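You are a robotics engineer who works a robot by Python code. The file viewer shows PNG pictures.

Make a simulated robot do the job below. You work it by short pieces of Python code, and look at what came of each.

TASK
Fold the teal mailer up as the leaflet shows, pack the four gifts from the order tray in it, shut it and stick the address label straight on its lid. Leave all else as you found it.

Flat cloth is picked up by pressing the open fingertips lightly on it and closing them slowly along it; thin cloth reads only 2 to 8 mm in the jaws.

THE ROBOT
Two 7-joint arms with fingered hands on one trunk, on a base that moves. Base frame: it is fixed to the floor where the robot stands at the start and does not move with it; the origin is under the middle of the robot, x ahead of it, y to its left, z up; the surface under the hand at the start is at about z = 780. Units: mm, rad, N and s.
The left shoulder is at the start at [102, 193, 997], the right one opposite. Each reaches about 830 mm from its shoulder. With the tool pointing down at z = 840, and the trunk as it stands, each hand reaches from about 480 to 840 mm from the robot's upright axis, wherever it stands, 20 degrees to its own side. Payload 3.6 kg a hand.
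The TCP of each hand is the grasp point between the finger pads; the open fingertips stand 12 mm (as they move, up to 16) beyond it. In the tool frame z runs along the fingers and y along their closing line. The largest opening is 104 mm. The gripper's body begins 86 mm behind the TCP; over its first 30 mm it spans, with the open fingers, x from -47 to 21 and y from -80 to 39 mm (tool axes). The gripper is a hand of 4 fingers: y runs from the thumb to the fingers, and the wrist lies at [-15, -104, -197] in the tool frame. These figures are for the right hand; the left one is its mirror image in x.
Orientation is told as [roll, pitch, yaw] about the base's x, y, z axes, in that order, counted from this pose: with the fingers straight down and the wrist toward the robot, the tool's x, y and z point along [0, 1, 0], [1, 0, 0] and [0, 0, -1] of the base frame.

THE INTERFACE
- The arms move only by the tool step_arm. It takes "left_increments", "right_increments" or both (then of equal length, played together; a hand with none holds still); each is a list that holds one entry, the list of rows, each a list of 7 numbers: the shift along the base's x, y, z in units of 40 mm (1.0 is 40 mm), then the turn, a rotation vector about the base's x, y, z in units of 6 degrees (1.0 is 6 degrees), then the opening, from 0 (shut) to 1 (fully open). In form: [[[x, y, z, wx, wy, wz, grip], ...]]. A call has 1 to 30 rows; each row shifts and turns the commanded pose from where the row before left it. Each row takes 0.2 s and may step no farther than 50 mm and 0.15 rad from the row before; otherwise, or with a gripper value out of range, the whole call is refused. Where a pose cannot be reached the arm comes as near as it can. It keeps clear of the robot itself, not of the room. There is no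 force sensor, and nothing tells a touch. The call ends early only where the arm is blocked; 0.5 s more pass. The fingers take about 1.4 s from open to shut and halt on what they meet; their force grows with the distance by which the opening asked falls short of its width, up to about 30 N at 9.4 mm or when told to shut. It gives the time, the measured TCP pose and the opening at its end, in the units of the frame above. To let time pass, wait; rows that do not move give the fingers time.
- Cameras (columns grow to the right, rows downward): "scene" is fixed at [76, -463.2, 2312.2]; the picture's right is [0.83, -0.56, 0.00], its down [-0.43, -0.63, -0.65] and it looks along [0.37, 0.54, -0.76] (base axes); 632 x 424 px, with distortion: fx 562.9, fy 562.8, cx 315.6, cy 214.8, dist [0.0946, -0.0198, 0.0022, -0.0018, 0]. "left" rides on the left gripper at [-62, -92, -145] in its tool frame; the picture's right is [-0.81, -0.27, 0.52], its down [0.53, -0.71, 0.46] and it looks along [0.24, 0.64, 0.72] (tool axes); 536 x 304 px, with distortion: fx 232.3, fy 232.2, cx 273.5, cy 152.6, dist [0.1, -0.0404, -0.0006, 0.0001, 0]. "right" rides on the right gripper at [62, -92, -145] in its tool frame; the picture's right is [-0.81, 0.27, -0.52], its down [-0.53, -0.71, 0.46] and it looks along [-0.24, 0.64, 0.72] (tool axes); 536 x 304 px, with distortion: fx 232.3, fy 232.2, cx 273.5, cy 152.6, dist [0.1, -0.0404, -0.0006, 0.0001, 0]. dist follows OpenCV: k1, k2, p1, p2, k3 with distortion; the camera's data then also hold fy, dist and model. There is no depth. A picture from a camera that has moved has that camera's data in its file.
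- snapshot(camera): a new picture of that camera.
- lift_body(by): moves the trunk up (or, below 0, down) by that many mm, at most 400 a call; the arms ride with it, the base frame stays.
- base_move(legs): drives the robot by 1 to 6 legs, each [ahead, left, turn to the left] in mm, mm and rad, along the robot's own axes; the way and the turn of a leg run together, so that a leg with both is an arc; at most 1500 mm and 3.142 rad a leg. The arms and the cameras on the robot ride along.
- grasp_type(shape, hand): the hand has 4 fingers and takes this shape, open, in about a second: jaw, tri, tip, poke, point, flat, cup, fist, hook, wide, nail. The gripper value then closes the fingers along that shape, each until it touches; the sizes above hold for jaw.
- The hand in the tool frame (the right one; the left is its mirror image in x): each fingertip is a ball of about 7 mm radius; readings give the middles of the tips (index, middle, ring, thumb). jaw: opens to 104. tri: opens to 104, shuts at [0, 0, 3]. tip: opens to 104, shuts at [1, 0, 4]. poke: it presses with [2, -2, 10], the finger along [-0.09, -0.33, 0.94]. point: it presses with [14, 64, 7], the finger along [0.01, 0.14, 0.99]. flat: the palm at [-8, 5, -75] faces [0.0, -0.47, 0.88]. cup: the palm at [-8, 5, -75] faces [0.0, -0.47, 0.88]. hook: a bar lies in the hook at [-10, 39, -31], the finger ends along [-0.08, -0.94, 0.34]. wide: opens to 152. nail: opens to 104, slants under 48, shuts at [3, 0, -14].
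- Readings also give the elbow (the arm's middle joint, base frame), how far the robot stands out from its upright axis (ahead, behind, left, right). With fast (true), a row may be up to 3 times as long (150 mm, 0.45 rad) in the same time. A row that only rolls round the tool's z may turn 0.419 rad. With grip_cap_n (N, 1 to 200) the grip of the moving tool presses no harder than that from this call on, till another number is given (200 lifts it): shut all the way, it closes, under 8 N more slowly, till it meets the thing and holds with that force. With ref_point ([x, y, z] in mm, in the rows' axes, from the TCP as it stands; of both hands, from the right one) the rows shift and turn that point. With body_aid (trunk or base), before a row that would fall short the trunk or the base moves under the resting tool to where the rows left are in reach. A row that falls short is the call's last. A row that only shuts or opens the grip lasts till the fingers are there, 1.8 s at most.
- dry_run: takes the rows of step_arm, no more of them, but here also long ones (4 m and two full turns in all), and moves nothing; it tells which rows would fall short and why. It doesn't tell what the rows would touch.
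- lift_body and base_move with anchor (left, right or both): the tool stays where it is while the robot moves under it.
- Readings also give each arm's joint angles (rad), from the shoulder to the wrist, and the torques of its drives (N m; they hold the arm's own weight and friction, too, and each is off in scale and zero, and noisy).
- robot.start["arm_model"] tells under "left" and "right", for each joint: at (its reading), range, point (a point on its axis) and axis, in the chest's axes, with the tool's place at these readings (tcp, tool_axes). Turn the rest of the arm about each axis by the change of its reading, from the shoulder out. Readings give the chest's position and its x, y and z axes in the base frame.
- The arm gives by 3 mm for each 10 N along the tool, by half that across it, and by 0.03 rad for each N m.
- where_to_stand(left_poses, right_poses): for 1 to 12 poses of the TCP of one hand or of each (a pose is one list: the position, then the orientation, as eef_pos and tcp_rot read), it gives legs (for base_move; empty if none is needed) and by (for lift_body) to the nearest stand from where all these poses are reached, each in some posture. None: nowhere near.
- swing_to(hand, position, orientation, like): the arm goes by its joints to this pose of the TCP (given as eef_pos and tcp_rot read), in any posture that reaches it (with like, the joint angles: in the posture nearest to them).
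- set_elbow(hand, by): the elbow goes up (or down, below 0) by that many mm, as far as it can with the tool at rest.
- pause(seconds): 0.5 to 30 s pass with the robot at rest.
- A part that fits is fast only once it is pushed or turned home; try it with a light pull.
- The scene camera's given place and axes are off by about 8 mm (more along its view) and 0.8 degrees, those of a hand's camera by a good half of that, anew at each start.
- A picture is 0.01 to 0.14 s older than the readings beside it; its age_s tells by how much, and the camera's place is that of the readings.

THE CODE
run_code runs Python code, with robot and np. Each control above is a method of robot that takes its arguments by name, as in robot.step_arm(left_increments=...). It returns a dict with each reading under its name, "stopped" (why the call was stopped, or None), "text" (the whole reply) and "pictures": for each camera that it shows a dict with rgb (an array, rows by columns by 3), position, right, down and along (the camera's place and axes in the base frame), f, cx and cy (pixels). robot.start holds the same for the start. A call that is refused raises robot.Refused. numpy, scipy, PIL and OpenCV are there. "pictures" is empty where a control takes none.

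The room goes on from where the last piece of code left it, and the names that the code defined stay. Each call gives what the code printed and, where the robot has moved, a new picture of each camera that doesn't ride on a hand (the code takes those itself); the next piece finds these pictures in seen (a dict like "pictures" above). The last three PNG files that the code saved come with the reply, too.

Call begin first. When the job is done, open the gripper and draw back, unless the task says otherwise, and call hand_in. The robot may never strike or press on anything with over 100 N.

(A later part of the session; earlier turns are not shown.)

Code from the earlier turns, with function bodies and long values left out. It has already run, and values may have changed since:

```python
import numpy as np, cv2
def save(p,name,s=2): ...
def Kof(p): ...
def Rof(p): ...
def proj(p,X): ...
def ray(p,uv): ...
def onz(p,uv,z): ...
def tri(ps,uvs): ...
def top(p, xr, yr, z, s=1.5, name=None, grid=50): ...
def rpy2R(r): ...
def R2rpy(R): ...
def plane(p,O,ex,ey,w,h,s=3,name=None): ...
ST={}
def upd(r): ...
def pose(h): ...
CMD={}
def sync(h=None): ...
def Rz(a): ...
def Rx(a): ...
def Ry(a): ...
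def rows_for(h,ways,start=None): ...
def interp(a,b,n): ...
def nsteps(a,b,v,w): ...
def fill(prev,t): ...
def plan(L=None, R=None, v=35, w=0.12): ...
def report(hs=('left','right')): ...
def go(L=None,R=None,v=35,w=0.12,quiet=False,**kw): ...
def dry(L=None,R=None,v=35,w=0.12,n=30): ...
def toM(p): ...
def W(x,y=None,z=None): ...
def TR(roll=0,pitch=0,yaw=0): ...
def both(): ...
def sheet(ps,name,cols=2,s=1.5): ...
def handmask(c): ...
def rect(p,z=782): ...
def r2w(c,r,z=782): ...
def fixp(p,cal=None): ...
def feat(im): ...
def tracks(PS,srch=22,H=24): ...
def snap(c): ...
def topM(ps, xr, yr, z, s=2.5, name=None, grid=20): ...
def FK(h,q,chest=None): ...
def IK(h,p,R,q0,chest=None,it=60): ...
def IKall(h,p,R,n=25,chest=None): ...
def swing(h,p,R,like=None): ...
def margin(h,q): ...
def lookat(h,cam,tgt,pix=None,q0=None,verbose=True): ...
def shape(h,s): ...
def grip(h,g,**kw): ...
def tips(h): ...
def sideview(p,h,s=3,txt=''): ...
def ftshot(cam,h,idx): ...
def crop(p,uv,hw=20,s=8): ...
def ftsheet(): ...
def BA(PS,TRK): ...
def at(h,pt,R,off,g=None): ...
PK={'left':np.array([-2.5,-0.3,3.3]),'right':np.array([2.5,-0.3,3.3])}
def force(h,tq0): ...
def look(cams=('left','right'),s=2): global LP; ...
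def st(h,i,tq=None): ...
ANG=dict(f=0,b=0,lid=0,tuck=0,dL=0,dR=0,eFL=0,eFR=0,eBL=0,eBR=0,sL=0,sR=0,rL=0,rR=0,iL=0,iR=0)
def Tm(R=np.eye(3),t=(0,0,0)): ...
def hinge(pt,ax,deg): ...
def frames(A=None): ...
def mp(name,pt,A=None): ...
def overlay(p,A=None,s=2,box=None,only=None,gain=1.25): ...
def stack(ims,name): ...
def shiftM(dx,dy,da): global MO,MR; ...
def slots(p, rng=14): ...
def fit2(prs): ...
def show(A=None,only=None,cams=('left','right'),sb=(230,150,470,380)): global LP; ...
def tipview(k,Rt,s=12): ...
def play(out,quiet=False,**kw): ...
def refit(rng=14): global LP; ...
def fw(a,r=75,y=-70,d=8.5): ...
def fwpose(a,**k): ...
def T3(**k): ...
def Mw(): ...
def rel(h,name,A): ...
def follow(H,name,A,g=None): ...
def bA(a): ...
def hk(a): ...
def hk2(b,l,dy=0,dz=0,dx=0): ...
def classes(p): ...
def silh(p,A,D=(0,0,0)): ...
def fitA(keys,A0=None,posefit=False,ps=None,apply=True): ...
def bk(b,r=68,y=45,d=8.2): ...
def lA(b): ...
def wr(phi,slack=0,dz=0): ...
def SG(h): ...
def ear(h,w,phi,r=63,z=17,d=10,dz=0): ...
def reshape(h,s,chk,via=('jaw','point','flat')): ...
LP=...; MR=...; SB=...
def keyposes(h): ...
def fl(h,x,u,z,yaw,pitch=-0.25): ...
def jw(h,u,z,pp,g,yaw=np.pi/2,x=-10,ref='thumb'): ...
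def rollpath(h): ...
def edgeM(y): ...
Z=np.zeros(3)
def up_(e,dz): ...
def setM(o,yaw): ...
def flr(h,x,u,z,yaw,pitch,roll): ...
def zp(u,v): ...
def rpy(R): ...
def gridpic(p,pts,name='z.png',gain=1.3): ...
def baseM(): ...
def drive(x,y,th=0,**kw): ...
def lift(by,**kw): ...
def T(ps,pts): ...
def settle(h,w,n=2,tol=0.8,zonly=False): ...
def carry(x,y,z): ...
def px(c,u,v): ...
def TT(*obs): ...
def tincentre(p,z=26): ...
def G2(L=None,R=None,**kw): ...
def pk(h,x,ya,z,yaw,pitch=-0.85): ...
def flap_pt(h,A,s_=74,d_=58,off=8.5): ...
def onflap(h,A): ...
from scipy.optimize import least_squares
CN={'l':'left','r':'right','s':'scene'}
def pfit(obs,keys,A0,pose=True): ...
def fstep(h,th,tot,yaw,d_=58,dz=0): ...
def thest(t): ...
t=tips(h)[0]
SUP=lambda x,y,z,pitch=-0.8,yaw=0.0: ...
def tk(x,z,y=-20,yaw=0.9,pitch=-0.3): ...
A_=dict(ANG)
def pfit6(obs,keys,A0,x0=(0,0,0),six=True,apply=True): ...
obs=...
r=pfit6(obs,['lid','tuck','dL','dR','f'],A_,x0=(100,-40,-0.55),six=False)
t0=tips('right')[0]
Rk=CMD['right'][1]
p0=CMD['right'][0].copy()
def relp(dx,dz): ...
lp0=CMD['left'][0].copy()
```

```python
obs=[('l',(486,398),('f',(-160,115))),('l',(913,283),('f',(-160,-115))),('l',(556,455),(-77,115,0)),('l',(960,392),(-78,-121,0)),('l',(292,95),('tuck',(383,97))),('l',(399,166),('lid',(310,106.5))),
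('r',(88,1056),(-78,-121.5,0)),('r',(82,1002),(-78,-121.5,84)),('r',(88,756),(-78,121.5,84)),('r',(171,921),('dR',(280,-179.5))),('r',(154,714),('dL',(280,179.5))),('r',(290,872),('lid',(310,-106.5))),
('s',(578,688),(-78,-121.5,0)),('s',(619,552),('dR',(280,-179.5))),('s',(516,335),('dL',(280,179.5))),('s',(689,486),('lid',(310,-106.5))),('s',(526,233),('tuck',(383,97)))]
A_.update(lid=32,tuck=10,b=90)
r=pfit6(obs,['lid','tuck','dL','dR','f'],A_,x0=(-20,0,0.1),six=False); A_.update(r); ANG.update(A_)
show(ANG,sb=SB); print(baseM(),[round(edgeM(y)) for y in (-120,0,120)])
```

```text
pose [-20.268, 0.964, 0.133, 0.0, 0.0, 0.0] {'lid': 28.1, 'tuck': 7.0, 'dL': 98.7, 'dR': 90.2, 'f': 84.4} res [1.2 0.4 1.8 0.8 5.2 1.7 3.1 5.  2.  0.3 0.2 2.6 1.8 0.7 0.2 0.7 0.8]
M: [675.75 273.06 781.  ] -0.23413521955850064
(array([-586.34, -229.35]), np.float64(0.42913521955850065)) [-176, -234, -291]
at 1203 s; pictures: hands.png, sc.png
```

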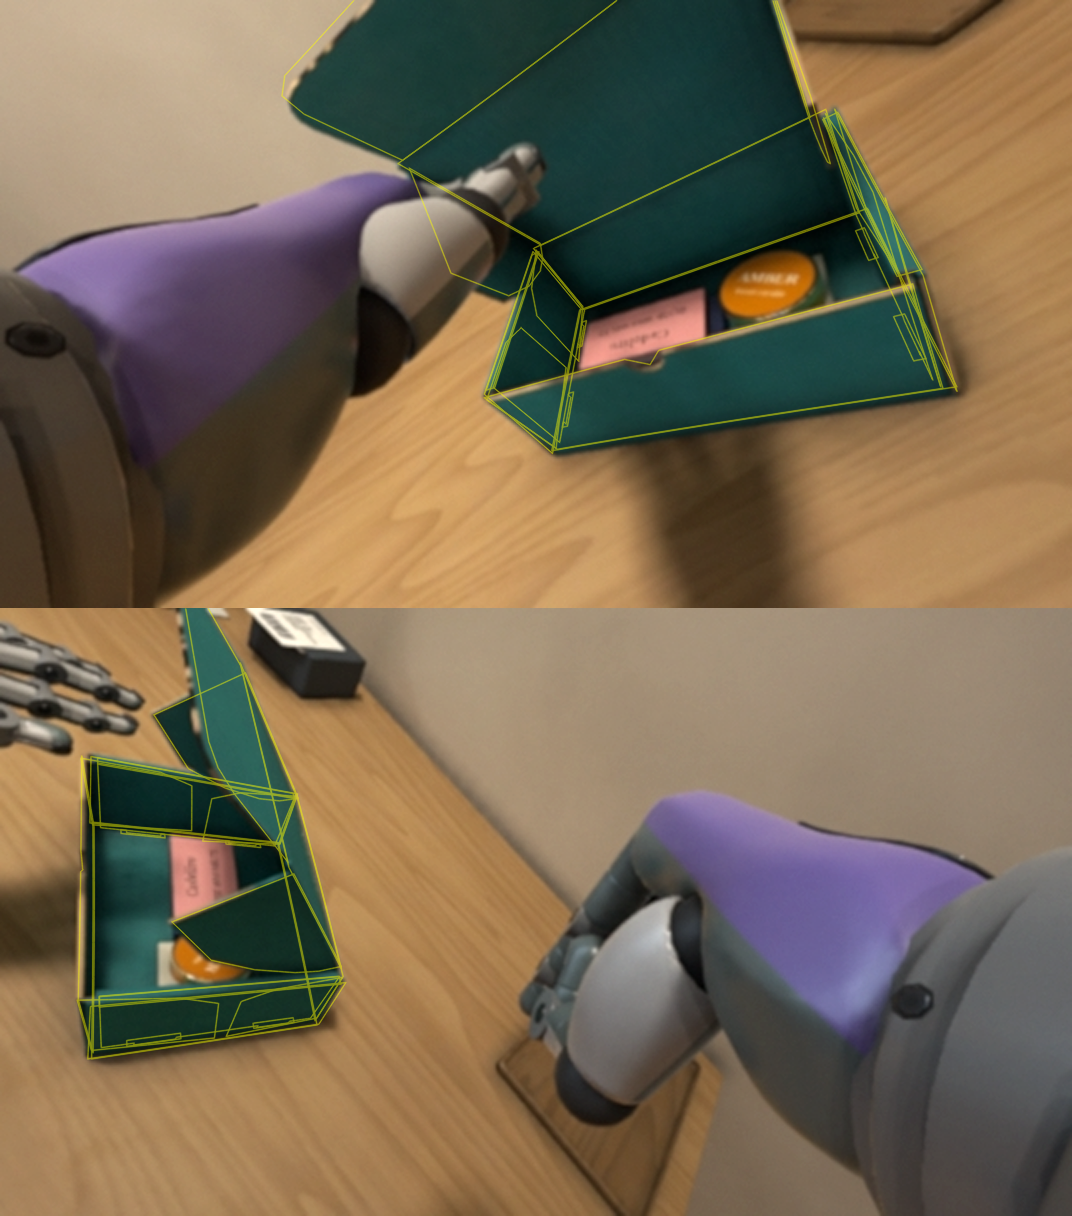

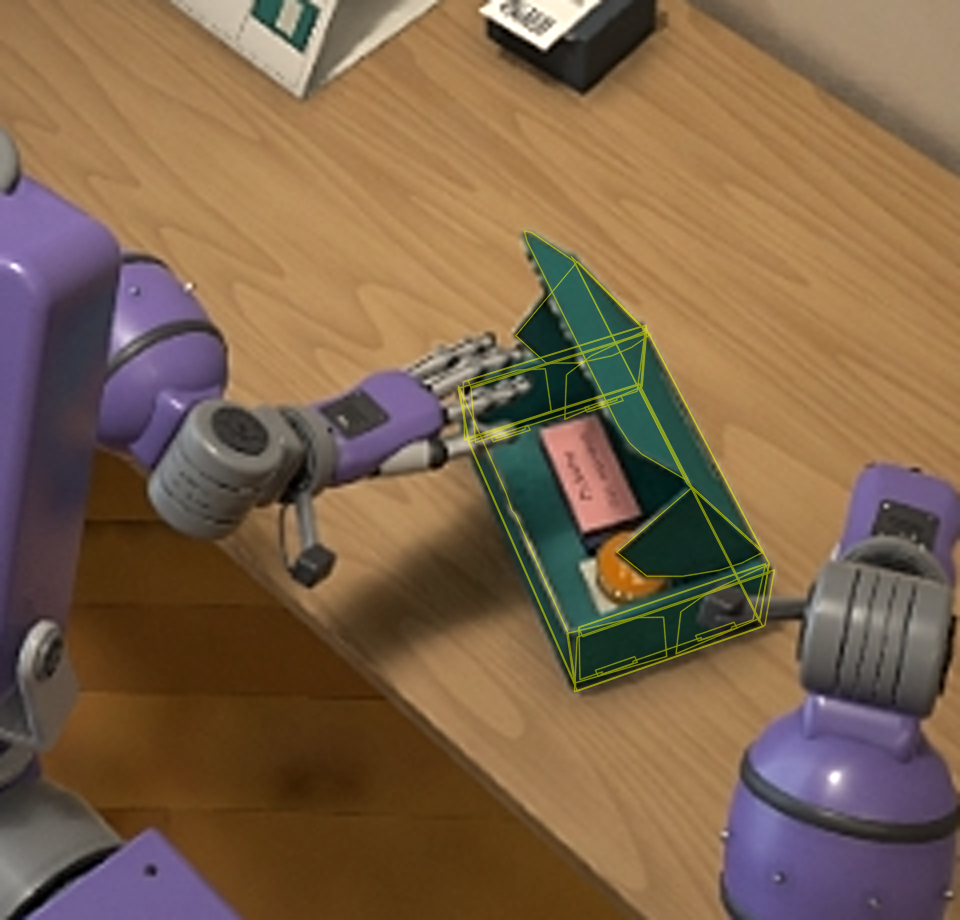

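```python
def RB(ax,ly,z):
    b,t=baseM(); return (b[0]+np.cos(t)*ax-np.sin(t)*ly,b[1]+np.sin(t)*ax+np.cos(t)*ly,z)
def TRB(roll,pitch,yaw): return TR(roll,pitch,yaw+baseM()[1])
print(tips('left').round(1),RB(420,150,200),RB(420,380,230))
G2(L=[at('left',RB(430,120,200),TRB(0,-0.2,-0.2),Z,1.0),at('left',RB(420,380,230),TRB(0,-0.1,0.0),Z,1.0)],R=[at('right',RB(520,-400,320),TRB(0,-0.2,0.5),Z,1.0),at('right',RB(400,-430,300),TRB(0,-0.2,0.3),Z,1.0)],v=30)
shape('left','jaw')
b,t=baseM()
r=robot.base_move(legs=[[0.0,0.0,float(-t)]]); upd(r); sync(); print(r['stopped'],baseM())
drive(-560,0)
report(); print(ST['left_joint angles'],ST['right_joint angles'])
```

```text
[[-63.9  26.3 192.4]
 [-60.7  51.8 193.8]
 [-77.5  67.1 195.6]
 [-94.  -15.7 206.2]] (np.float64(-266.83808779164536), np.float64(81.80736632370045), 200) (np.float64(-362.5375436865627), np.float64(290.95232596035237), 230)
DRY(9 rows): left hand would fall short: row 3, 4 (row 3: joint 4 at its end (1 is at the shoulder); short by 39.0 mm and 0.052 rad; another posture of the arm reaches the last pose; with body_aid the robot looks for a place from which the rows are in reach)
Traceback (most recent call last):
  File "code165", line 5, in <module>
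    G2(L=[at('left',RB(430,120,200),TRB(0,-0.2,-0.2),Z,1.0),at('left',RB(420,380,230),TRB(0,-0.1,0.0),Z,1.0)],R=[at('right',RB(520,-400,320),TRB(0,-0.2,0.5),Z,1.0),at('right',RB(400,-430,300),TRB(0,-0.2,0.3),Z,1.0)],v=30)
    ~~^^^^^^^^^^^^^^^^^^^^^^^^^^^^^^^^^^^^^^^^^^^^^^^^^^^^^^^^^^^^^^^^^^^^^^^^^^^^^^^^^^^^^^^^^^^^^^^^^^^^^^^^^^^^^^^^^^^^^^^^^^^^^^^^^^^^^^^^^^^^^^^^^^^^^^^^^^^^^^^^^^^^^^^^^^^^^^^^^^^^^^^^^^^^^^^^^^^^^^^^^^^^^^^^^^^^^^^
  File "code140", line 2, in G2
    if not dry(L=L,R=R,v=48,w=0.14): raise RuntimeError('not in reach')
                                     ^^^^^^^^^^^^^^^^^^^^^^^^^^^^^^^^^^
RuntimeError: not in reach
at 1203 s; pictures: scene
```

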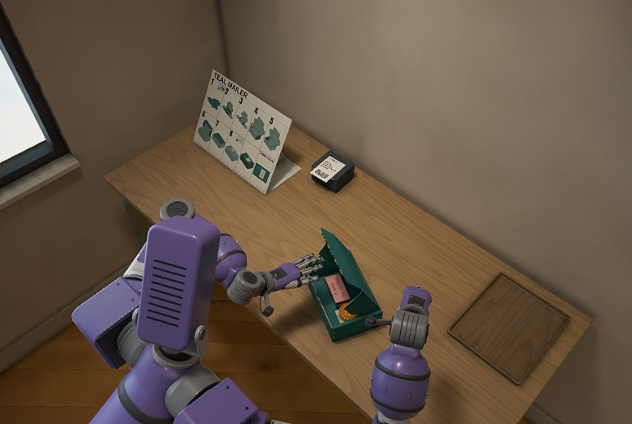

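```python
import inspect
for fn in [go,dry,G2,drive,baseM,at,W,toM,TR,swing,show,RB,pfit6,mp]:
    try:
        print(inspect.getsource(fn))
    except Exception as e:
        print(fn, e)
report()
print(ANG)
show(ANG)
```

```text
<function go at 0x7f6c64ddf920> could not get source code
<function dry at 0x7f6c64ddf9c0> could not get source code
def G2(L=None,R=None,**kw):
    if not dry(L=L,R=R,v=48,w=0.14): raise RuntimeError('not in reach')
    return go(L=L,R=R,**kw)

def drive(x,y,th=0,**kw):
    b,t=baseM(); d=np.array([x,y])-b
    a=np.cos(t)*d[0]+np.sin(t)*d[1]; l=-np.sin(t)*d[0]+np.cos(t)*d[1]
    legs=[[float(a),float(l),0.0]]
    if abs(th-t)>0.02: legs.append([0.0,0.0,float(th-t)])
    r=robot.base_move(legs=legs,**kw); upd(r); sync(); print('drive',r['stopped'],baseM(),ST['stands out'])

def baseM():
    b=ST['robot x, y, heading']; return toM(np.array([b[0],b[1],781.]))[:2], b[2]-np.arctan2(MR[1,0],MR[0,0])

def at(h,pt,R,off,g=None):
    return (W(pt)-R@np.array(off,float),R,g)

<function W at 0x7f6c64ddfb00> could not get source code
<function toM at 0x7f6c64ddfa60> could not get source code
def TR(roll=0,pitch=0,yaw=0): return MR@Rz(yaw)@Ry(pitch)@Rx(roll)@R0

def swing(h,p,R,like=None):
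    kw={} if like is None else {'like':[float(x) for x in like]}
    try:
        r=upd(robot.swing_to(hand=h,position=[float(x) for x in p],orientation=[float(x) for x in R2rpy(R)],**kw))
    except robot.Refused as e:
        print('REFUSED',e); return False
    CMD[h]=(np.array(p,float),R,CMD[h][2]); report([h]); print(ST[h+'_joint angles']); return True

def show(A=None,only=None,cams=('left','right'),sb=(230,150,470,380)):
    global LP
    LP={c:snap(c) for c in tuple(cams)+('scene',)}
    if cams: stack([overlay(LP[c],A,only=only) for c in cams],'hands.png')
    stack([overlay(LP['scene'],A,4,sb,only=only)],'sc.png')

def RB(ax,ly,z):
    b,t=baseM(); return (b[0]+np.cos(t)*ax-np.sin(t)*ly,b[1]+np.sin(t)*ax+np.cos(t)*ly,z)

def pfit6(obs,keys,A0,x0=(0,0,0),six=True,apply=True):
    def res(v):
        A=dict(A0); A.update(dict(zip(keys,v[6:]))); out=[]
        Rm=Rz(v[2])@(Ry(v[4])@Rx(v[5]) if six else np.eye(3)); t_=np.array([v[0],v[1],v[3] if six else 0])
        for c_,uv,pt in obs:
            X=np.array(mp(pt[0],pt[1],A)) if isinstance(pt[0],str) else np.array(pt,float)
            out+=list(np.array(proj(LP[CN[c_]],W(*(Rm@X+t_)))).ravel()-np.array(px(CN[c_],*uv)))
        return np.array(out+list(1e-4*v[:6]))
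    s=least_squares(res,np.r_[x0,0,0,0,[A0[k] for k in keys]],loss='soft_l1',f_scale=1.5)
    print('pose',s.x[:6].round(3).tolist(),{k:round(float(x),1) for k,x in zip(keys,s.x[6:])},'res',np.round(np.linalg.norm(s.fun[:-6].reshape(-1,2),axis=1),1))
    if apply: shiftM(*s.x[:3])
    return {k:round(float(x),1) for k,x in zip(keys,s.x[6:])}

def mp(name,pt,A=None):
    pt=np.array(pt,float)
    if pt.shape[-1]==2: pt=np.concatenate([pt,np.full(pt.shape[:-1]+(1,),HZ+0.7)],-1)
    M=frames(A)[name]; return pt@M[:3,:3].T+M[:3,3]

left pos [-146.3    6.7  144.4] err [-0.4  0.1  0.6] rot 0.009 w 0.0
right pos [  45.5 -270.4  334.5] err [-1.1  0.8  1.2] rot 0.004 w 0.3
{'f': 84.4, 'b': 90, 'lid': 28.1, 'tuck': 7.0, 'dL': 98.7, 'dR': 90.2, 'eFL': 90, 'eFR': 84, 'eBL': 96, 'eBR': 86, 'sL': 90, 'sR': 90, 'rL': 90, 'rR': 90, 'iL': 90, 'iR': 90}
at 1203 s; pictures: hands.png, sc.png
```

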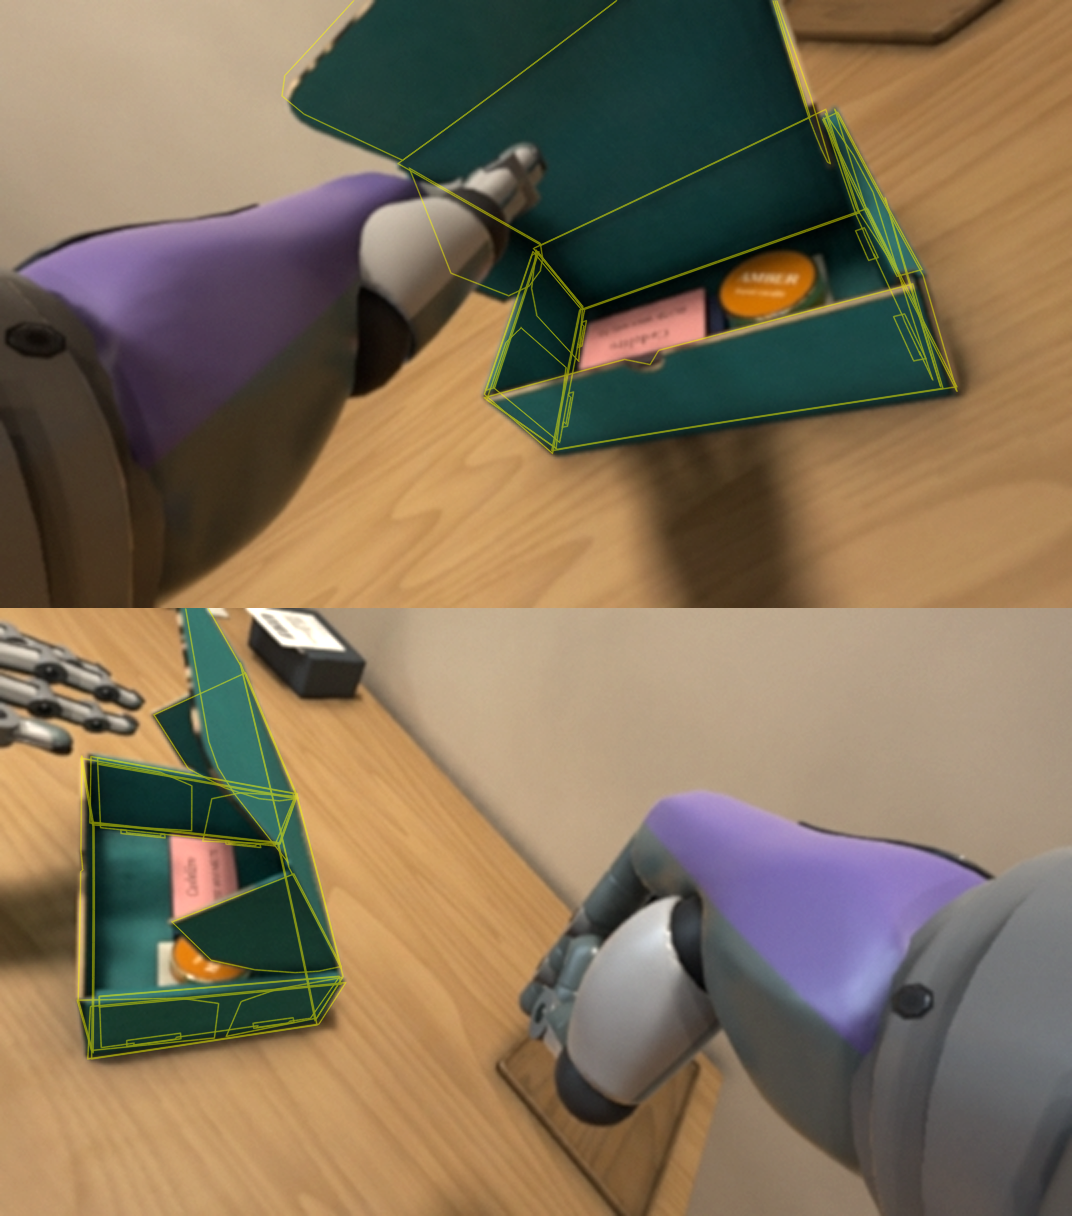

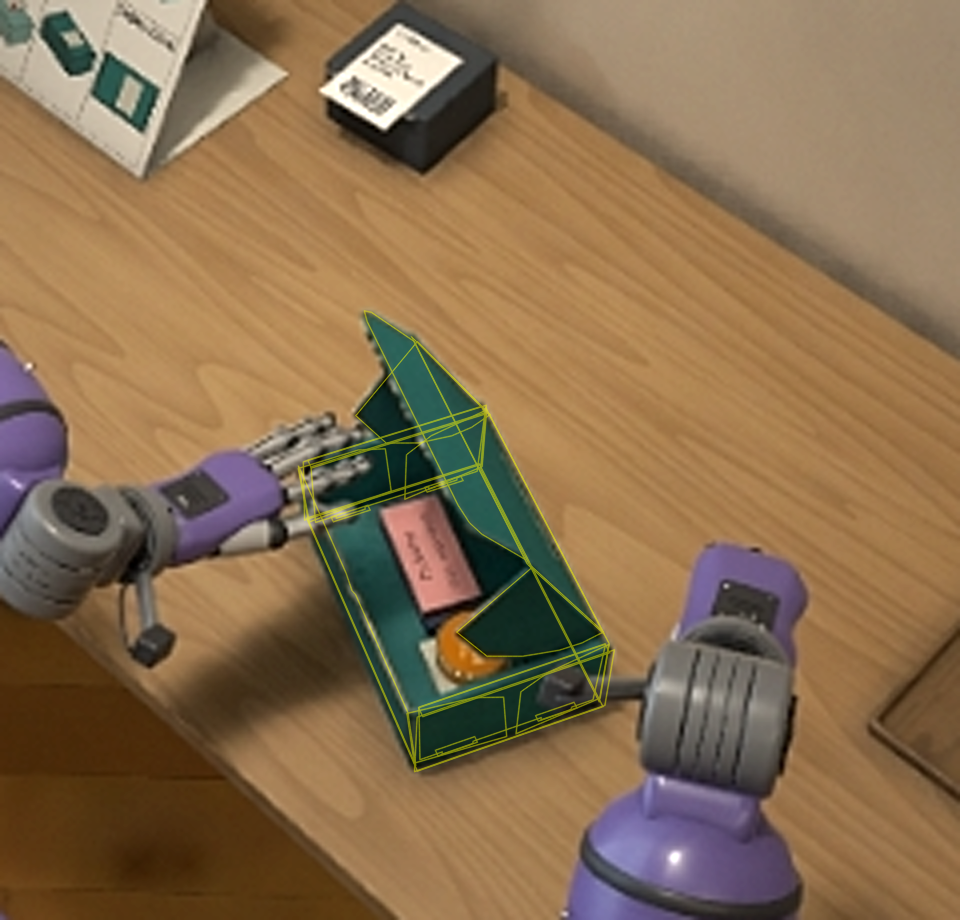

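```python
print(toM(np.array(ST['left_elbow'])),toM(np.array(ST['right_elbow'])),baseM(),ST['stands out'])
print(ST['left_joint angles'],ST['right_joint angles'])
r=robot.base_move(legs=[[-170.0,0.0,0.0]]); upd(r); sync(); print(r['stopped'],baseM()); report()
print(toM(np.array(ST['left_elbow'])),toM(np.array(ST['right_elbow'])))
print([k for k in ST.keys()])
save(snap('scene'),'s.png') if False else None
show(ANG,sb=(130,100,500,424))
```

```text
[-409.8   232.62  315.5 ] [-167.56 -534.31  296.8 ] (array([-586.34, -229.35]), np.float64(0.42913521955850065)) [608.0, 281.0, 407.0, 527.0]
[2.192, 0.604, -1.635, 2.316, 0.625, -1.597, 1.663] [1.939, 1.035, -0.565, 1.667, 1.433, -1.559, 0.08]
None (array([-746.22, -301.71]), np.float64(0.43313521955850065))
left pos [-301.3  -61.9  144.4] err [0. 0. 0.] rot 0.000 w 0.0
right pos [-108.  -341.5  333.3] err [0. 0. 0.] rot 0.000 w 0.3
[-564.47  161.28  318.5 ] [-321.18 -604.88  297.9 ]
['stopped', 'clock', 'left_eef_pos', 'left_tcp_rot', 'left_width', 'left_shape', 'left_fingertips', 'left_joint angles', 'left_joint torques', 'left_elbow', 'right_eef_pos', 'right_tcp_rot', 'right_width', 'right_shape', 'right_fingertips', 'right_joint angles', 'right_joint torques', 'right_elbow', 'trunk travel left (down, up)', 'robot x, y, heading', 'stands out', 'chest position', 'chest axes', 'arm_model', "left joints allow a turn about the tool's z of", "right joints allow a turn about the tool's z of", 'left hand out of reach, approached as far as the arm can', 'right hand out of reach, approached as far as the arm can']
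at 1205 s; pictures: scene, hands.png, sc.png
```

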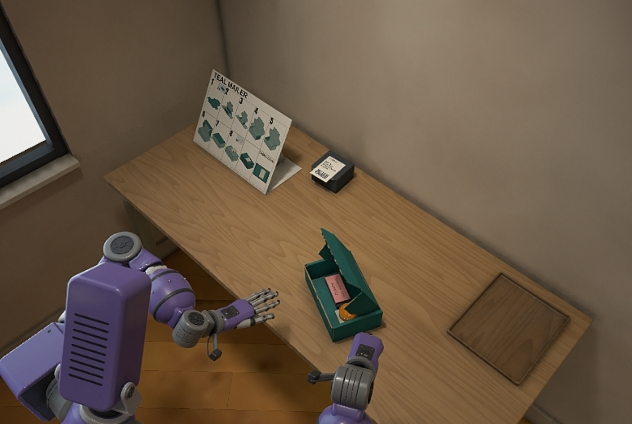

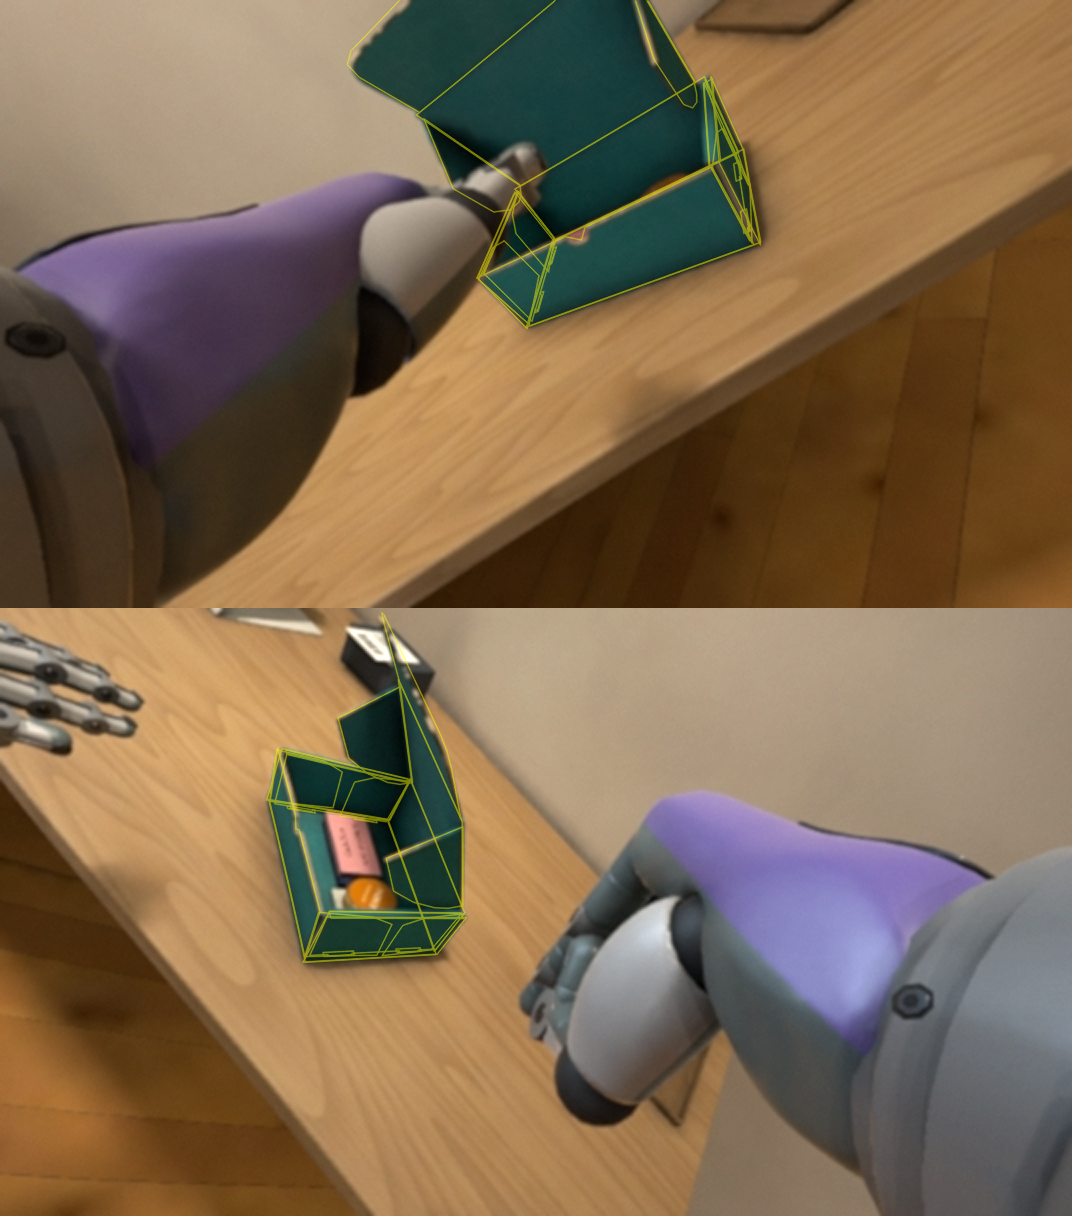

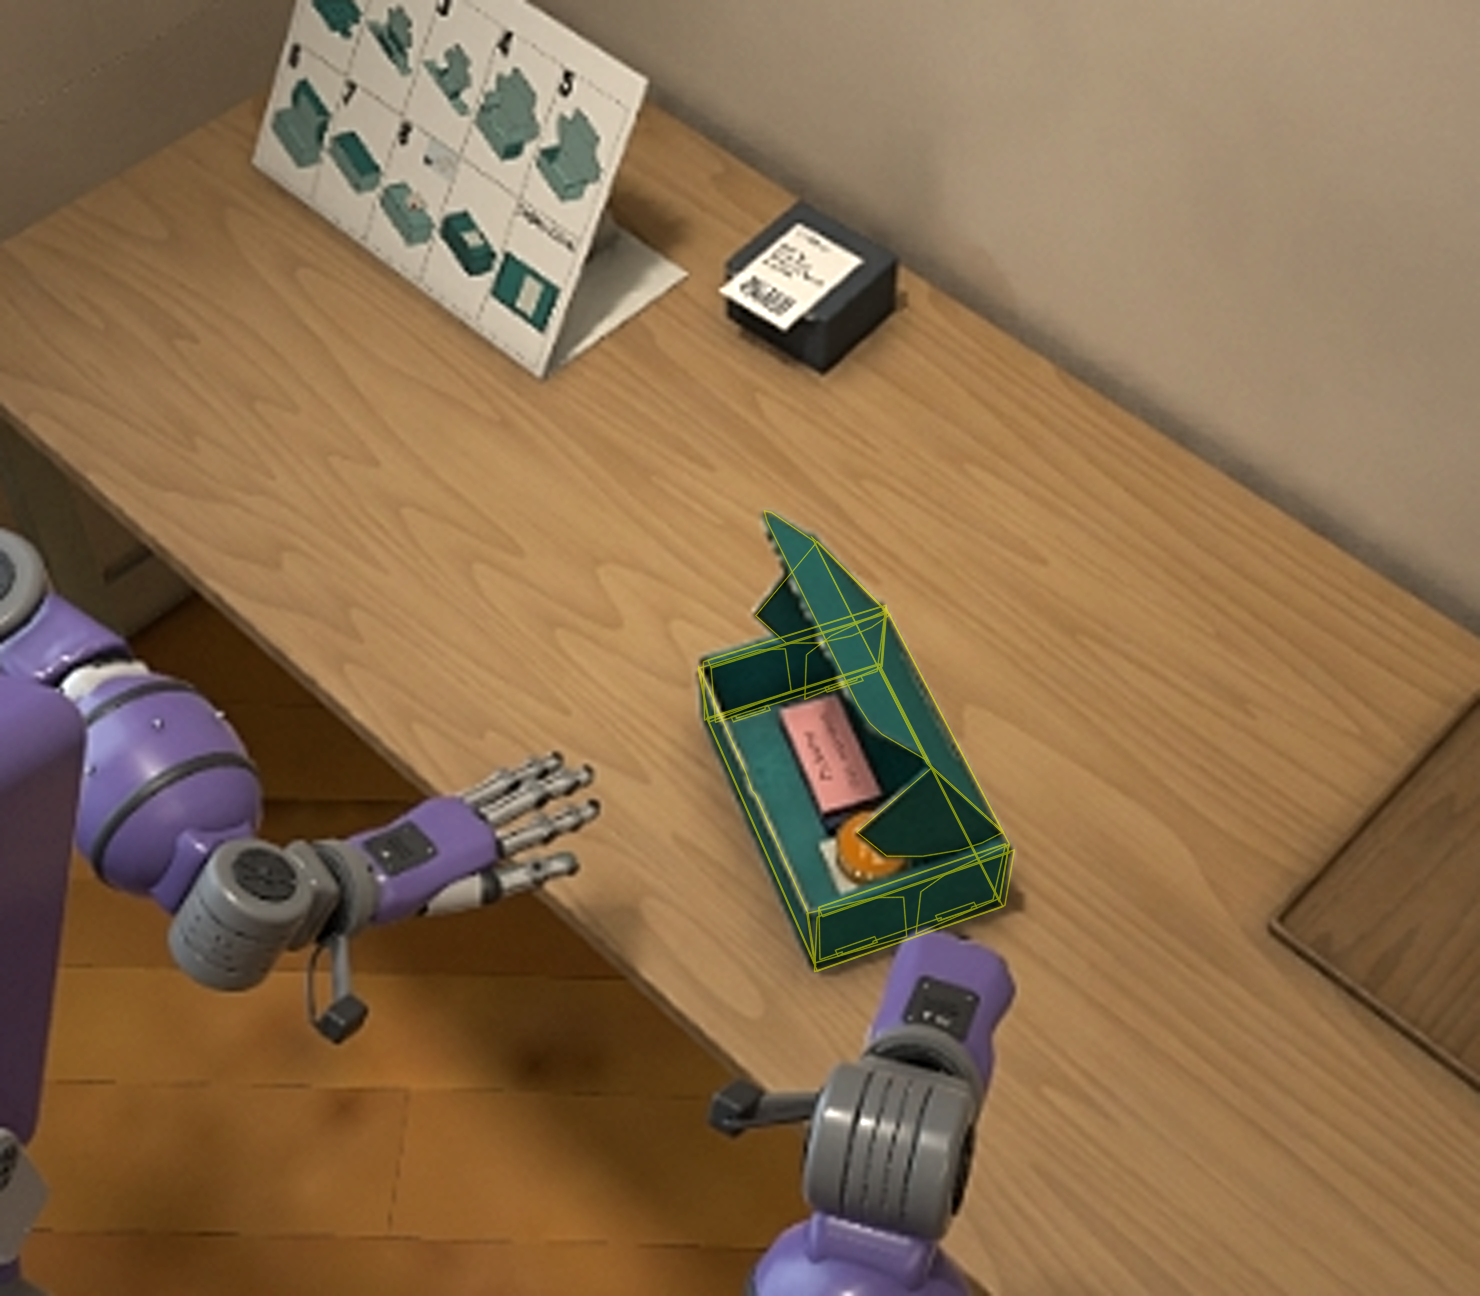

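```python
b,t=baseM()
r=robot.base_move(legs=[[0.0,0.0,float(-t)]]); upd(r); sync(); print(r['stopped'],baseM())
drive(-746,-40)
report()
print(toM(np.array(ST['chest position'])),ST['trunk travel left (down, up)'])
print(mp('lid',(161,0),ANG),mp('lid',(310,0),ANG),mp('tuck',(388,0),ANG))
shape('left','jaw')
print(CMD['left'][2])
ok=dry(L=[(W(-200,20,350),TR(0,-0.6,0),0.5)]); print(ok)
```

```text
None (array([-745.98, -300.53]), np.float64(-0.005864780441499351))
drive None (array([-743.21,  -46.66]), np.float64(0.00413521955850063)) [609.0, 280.0, 406.0, 528.0]
left pos [-242.2  -14.6  144.9] err [0. 0. 0.] rot 0.000 w 0.0
right pos [-184.6 -347.1  332.4] err [0. 0. 0.] rot 0.000 w 0.3
[-678.25  -44.01  319.1 ] [-320.0, 216.0]
[75.38  0.   86.17] [  5.2    0.   217.61] [-39.6    0.   281.35]
1.0
DRY(7 rows): every row is in reach
True
at 1210 s; pictures: scene
```

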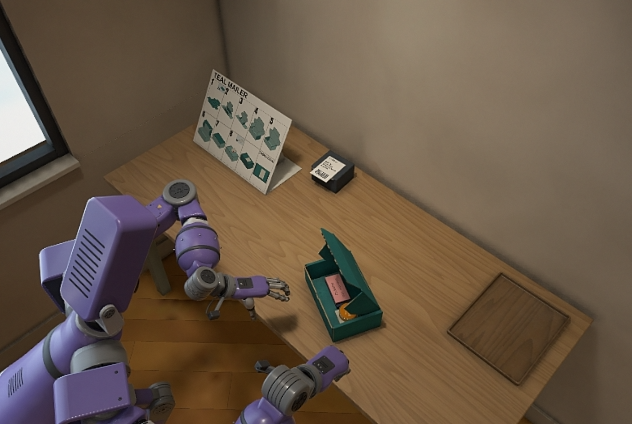

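```python
G2(L=[(W(-200,20,350),TR(0,-0.6,0),0.5)])
drive(-560,-40)
report()
HG=np.array([75.4,86.2])
def tp(al,th,r):
    a=np.radians(al); b_=np.radians(al-th)
    C=HG+149*np.array([-np.cos(a),np.sin(a)]); return C+r*np.array([-np.cos(b_),np.sin(b_)])
def tpitch(al,th): return -np.radians(90-(al-th))
def wpL(al,th,r,lead=0,y=0,g=0.0,n=0.0):
    # n: offset of the TCP toward the flap's outer face
    P=tp(al,th,r); b_=np.radians(al-th); P=P+n*np.array([np.sin(b_),np.cos(b_)])
    R=TR(0,tpitch(al,th)-np.radians(lead),0)
    return at('left',(P[0],y,P[1]),R,(0,0,3.5),g)
path=[wpL(62,7,62,0,g=0.4),wpL(80,5,62,5,g=0.4),wpL(100,5,62,10,g=0.4),wpL(97,40,62,10),wpL(92,70,62,5),wpL(87,100,62,-5)]
print(dry(L=path))
w_=lookat('right',(-20,-400,260),(40,0,190)); print(toM(w_[0]),rpy(w_[1])); print(dry(R=[w_]))
```

```text
DRY(5 rows): every row is in reach
left pos [-200.8   19.7  350.4] err [-0.8 -0.3  0.4] rot 0.003 w 55.5
drive None (array([-563.65,  -38.27]), np.float64(-0.0018647804414993474)) [603.0, 280.0, 429.0, 527.0]
left pos [-18.3  26.2 351. ] err [0. 0. 0.] rot 0.000 w 51.7
right pos [  -2.7 -341.   332.4] err [0. 0. 0.] rot 0.000 w 0.3
DRY(24 rows): every row is in reach
True
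look right [  42. -259.  144.] z [-0.29  0.82 -0.49] y [0.9  0.41 0.14] [ 1.48  0.73 -0.48  1.02  2.04 -1.38 -0.18]
[  41.74 -259.42  143.9 ] [1.0520240523950846, -0.14193235100541757, 0.18978237093936196]
DRY(9 rows): every row is in reach
True
at 1215 s; pictures: scene
```

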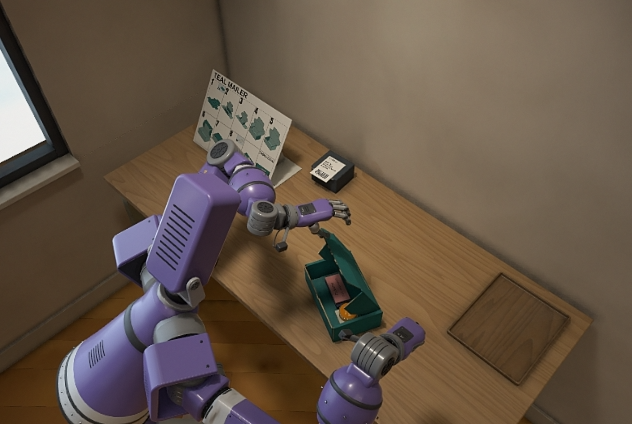

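```python
G2(R=[w_])
show(ANG)
```

```text
DRY(8 rows): every row is in reach
right pos [  42.1 -260.   146.6] err [ 0.4 -0.6  2.7] rot 0.008 w 0.3
at 1217 s; pictures: scene, hands.png, sc.png
```

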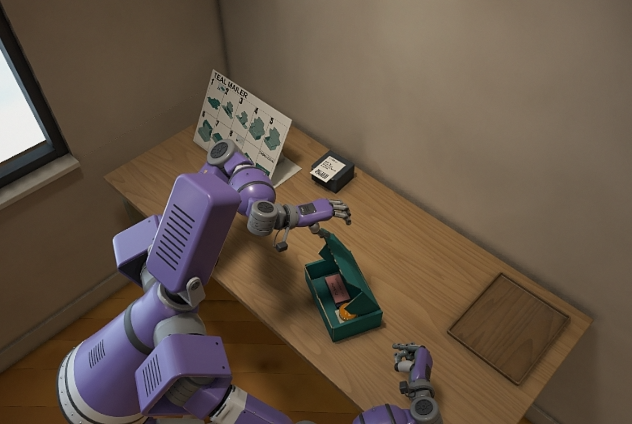

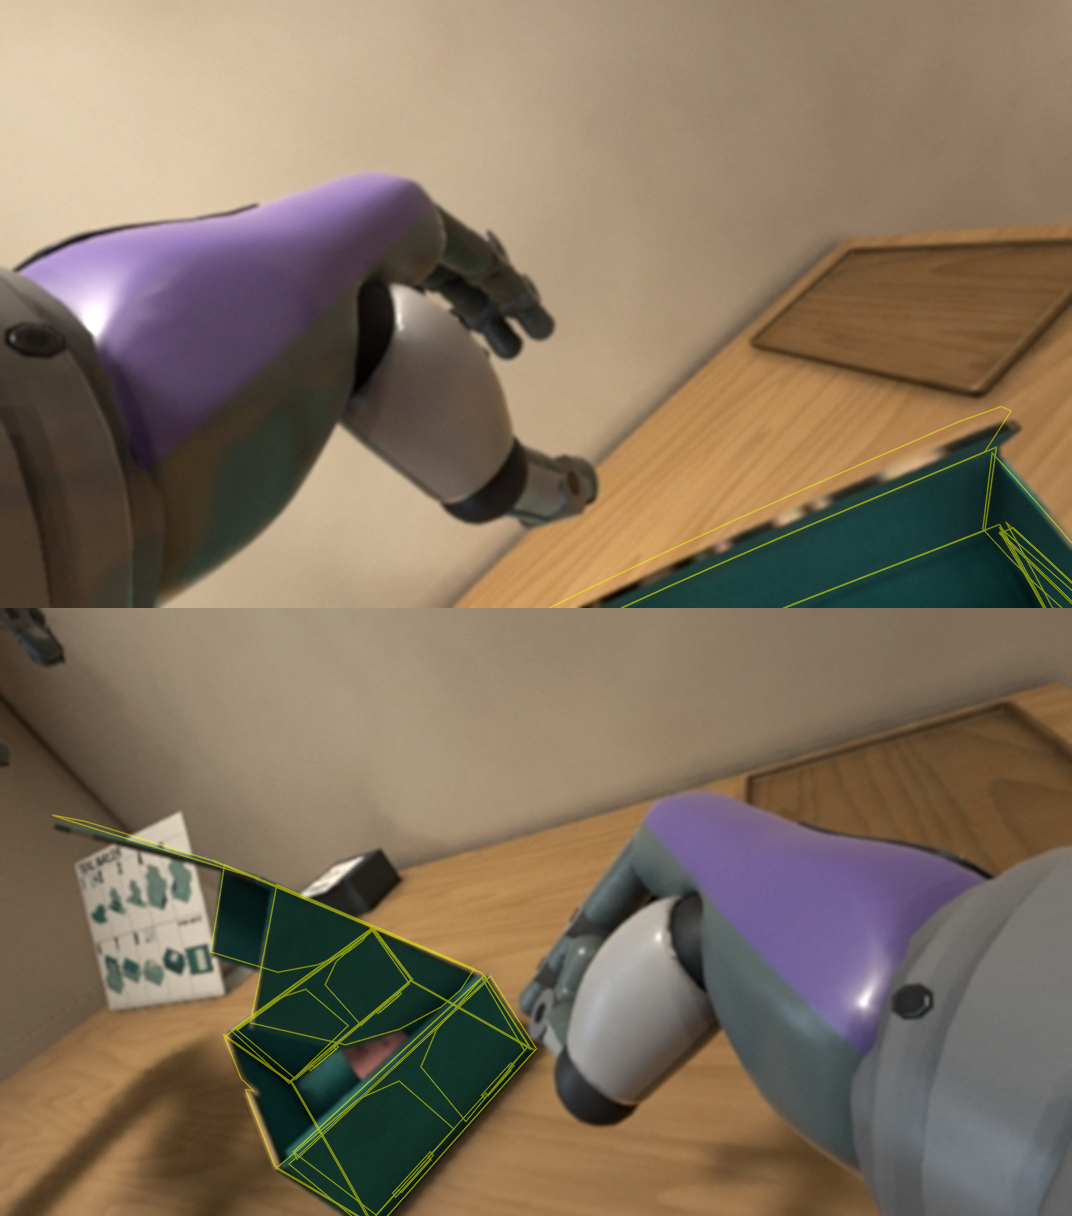

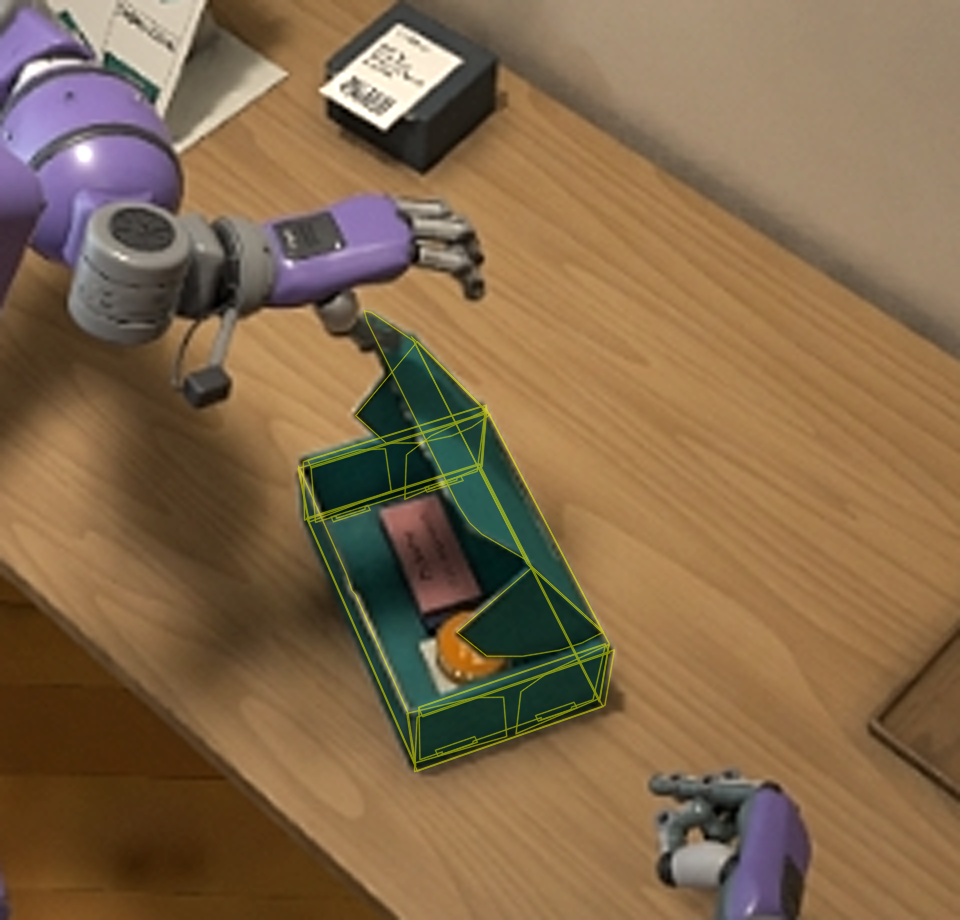

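```python
ANG['tuck']=11
G2(L=[wpL(62,11,115,0,g=0.45),wpL(62,11,62,0,g=0.45)],v=25)
G2(L=[wpL(62,11,62,0,g=0.45,n=19)]+[wpL(a,8,62,(a-62)*0.2,g=0.45,n=21.6) for a in (66,72,78,84)],v=8,w=0.05)
show(dict(ANG,lid=6,tuck=8))
```

```text
DRY(4 rows): every row is in reach
left pos [-37.3  -0.9 268. ] err [-1.5 -0.9 -0.7] rot 0.007 w 47.8
DRY(5 rows): every row is in reach
left pos [ 64.3  -1.3 302.9] err [-0.4 -1.3 -0.2] rot 0.004 w 46.5
at 1223 s; pictures: scene, hands.png, sc.png
```

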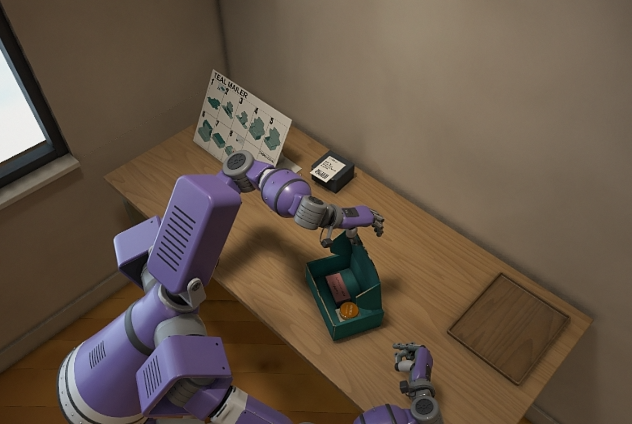

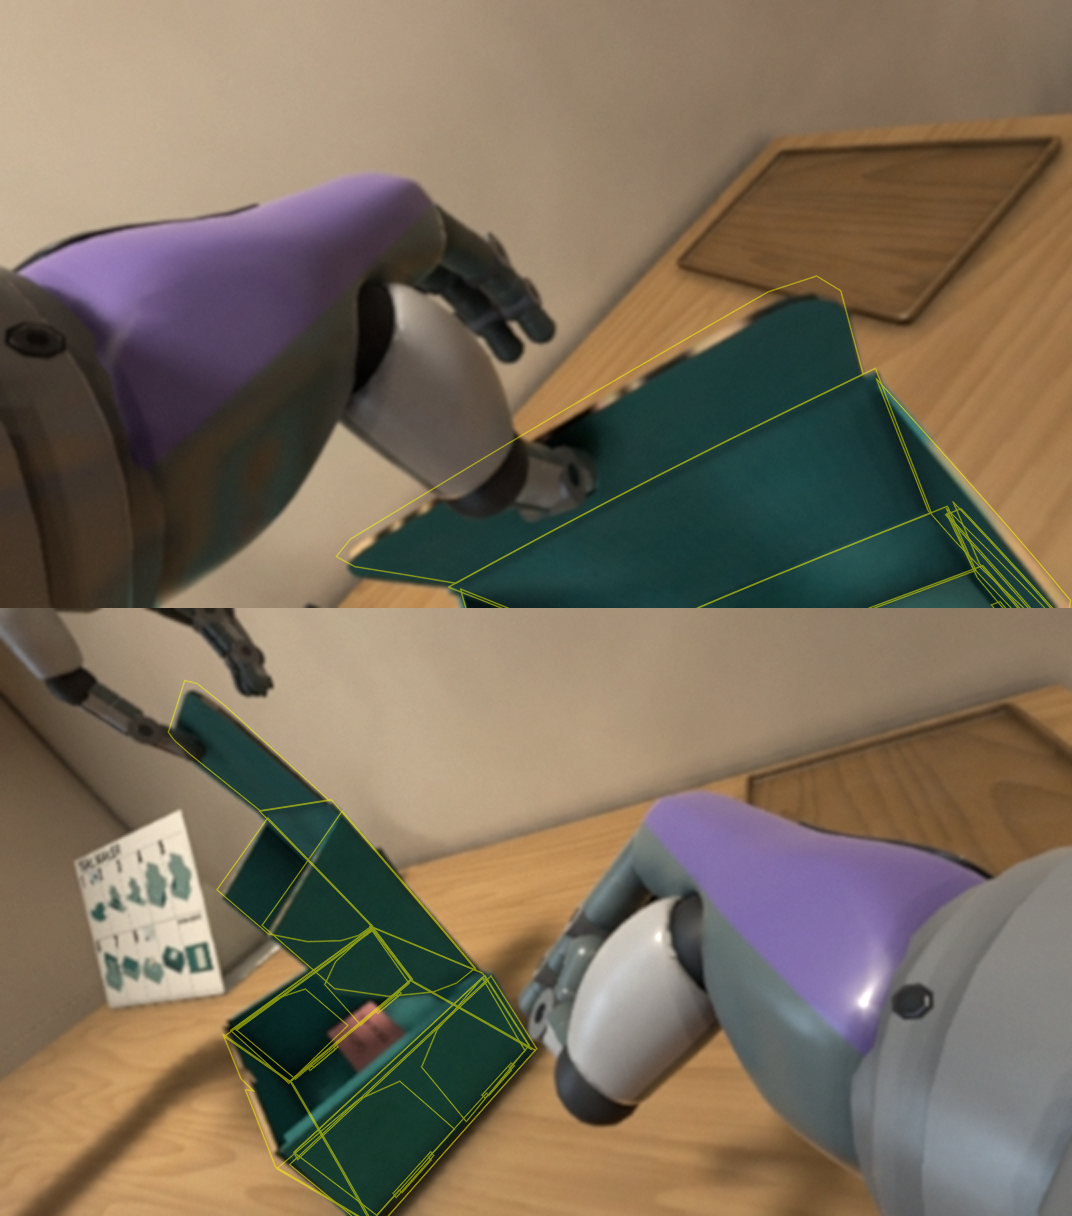

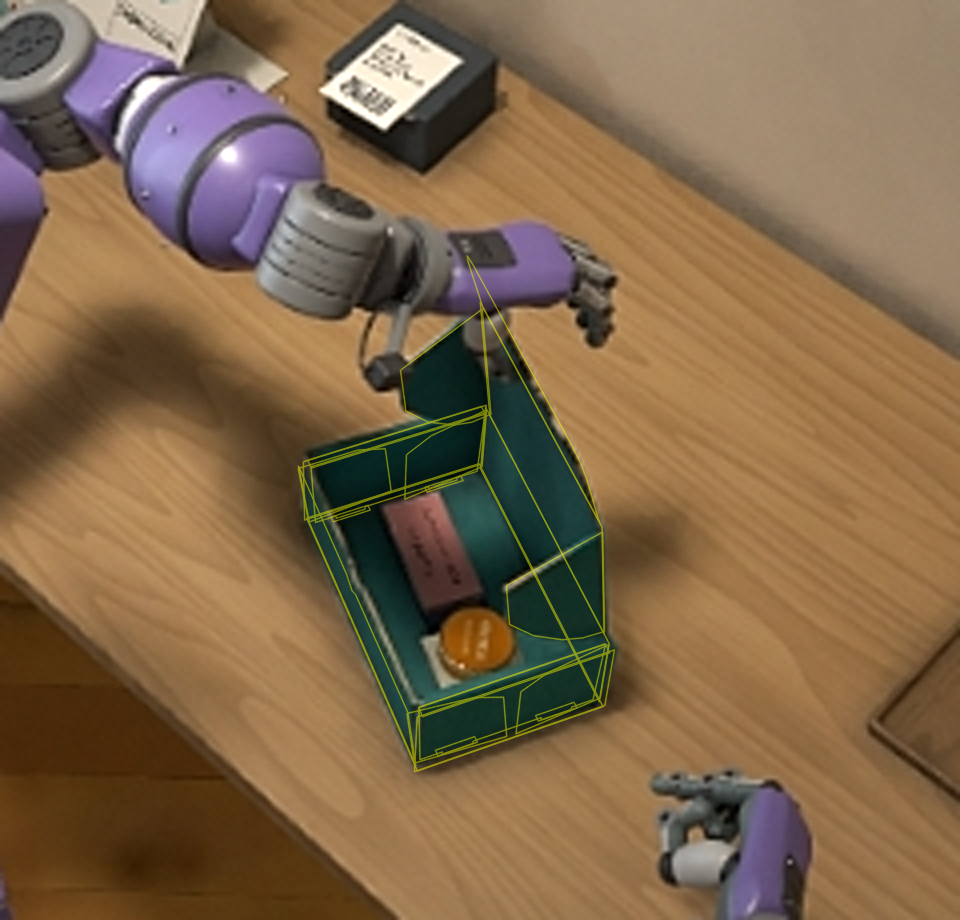

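```python
G2(L=[wpL(76,8,62,3,g=0.45,n=21.6)],v=8,w=0.05)
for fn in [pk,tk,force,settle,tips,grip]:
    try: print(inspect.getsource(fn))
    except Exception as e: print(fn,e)
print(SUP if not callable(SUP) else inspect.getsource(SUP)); print(PK)
show(dict(ANG,lid=14,tuck=8))
```

```text
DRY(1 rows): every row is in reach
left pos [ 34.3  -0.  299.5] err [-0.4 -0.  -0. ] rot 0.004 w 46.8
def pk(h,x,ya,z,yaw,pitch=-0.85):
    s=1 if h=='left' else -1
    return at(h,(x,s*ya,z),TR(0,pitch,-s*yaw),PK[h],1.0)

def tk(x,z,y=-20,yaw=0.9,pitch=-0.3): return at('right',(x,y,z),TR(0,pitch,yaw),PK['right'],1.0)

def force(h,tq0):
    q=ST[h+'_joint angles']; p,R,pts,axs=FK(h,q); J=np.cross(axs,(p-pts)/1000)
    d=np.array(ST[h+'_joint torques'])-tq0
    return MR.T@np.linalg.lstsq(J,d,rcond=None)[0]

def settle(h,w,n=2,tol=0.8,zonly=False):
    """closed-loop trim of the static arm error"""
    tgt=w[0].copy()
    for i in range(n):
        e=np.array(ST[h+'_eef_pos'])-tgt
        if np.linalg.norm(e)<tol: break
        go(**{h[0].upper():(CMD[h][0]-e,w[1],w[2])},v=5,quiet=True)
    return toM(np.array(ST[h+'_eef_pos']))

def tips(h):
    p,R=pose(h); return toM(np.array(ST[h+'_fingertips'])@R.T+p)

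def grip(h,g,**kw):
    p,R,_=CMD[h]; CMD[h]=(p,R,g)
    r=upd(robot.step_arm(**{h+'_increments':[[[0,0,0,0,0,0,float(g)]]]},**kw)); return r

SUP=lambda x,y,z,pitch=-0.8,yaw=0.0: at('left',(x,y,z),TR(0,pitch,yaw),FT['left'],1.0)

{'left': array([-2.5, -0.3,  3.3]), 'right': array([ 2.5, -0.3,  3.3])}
at 1224 s; pictures: scene, hands.png, sc.png
```

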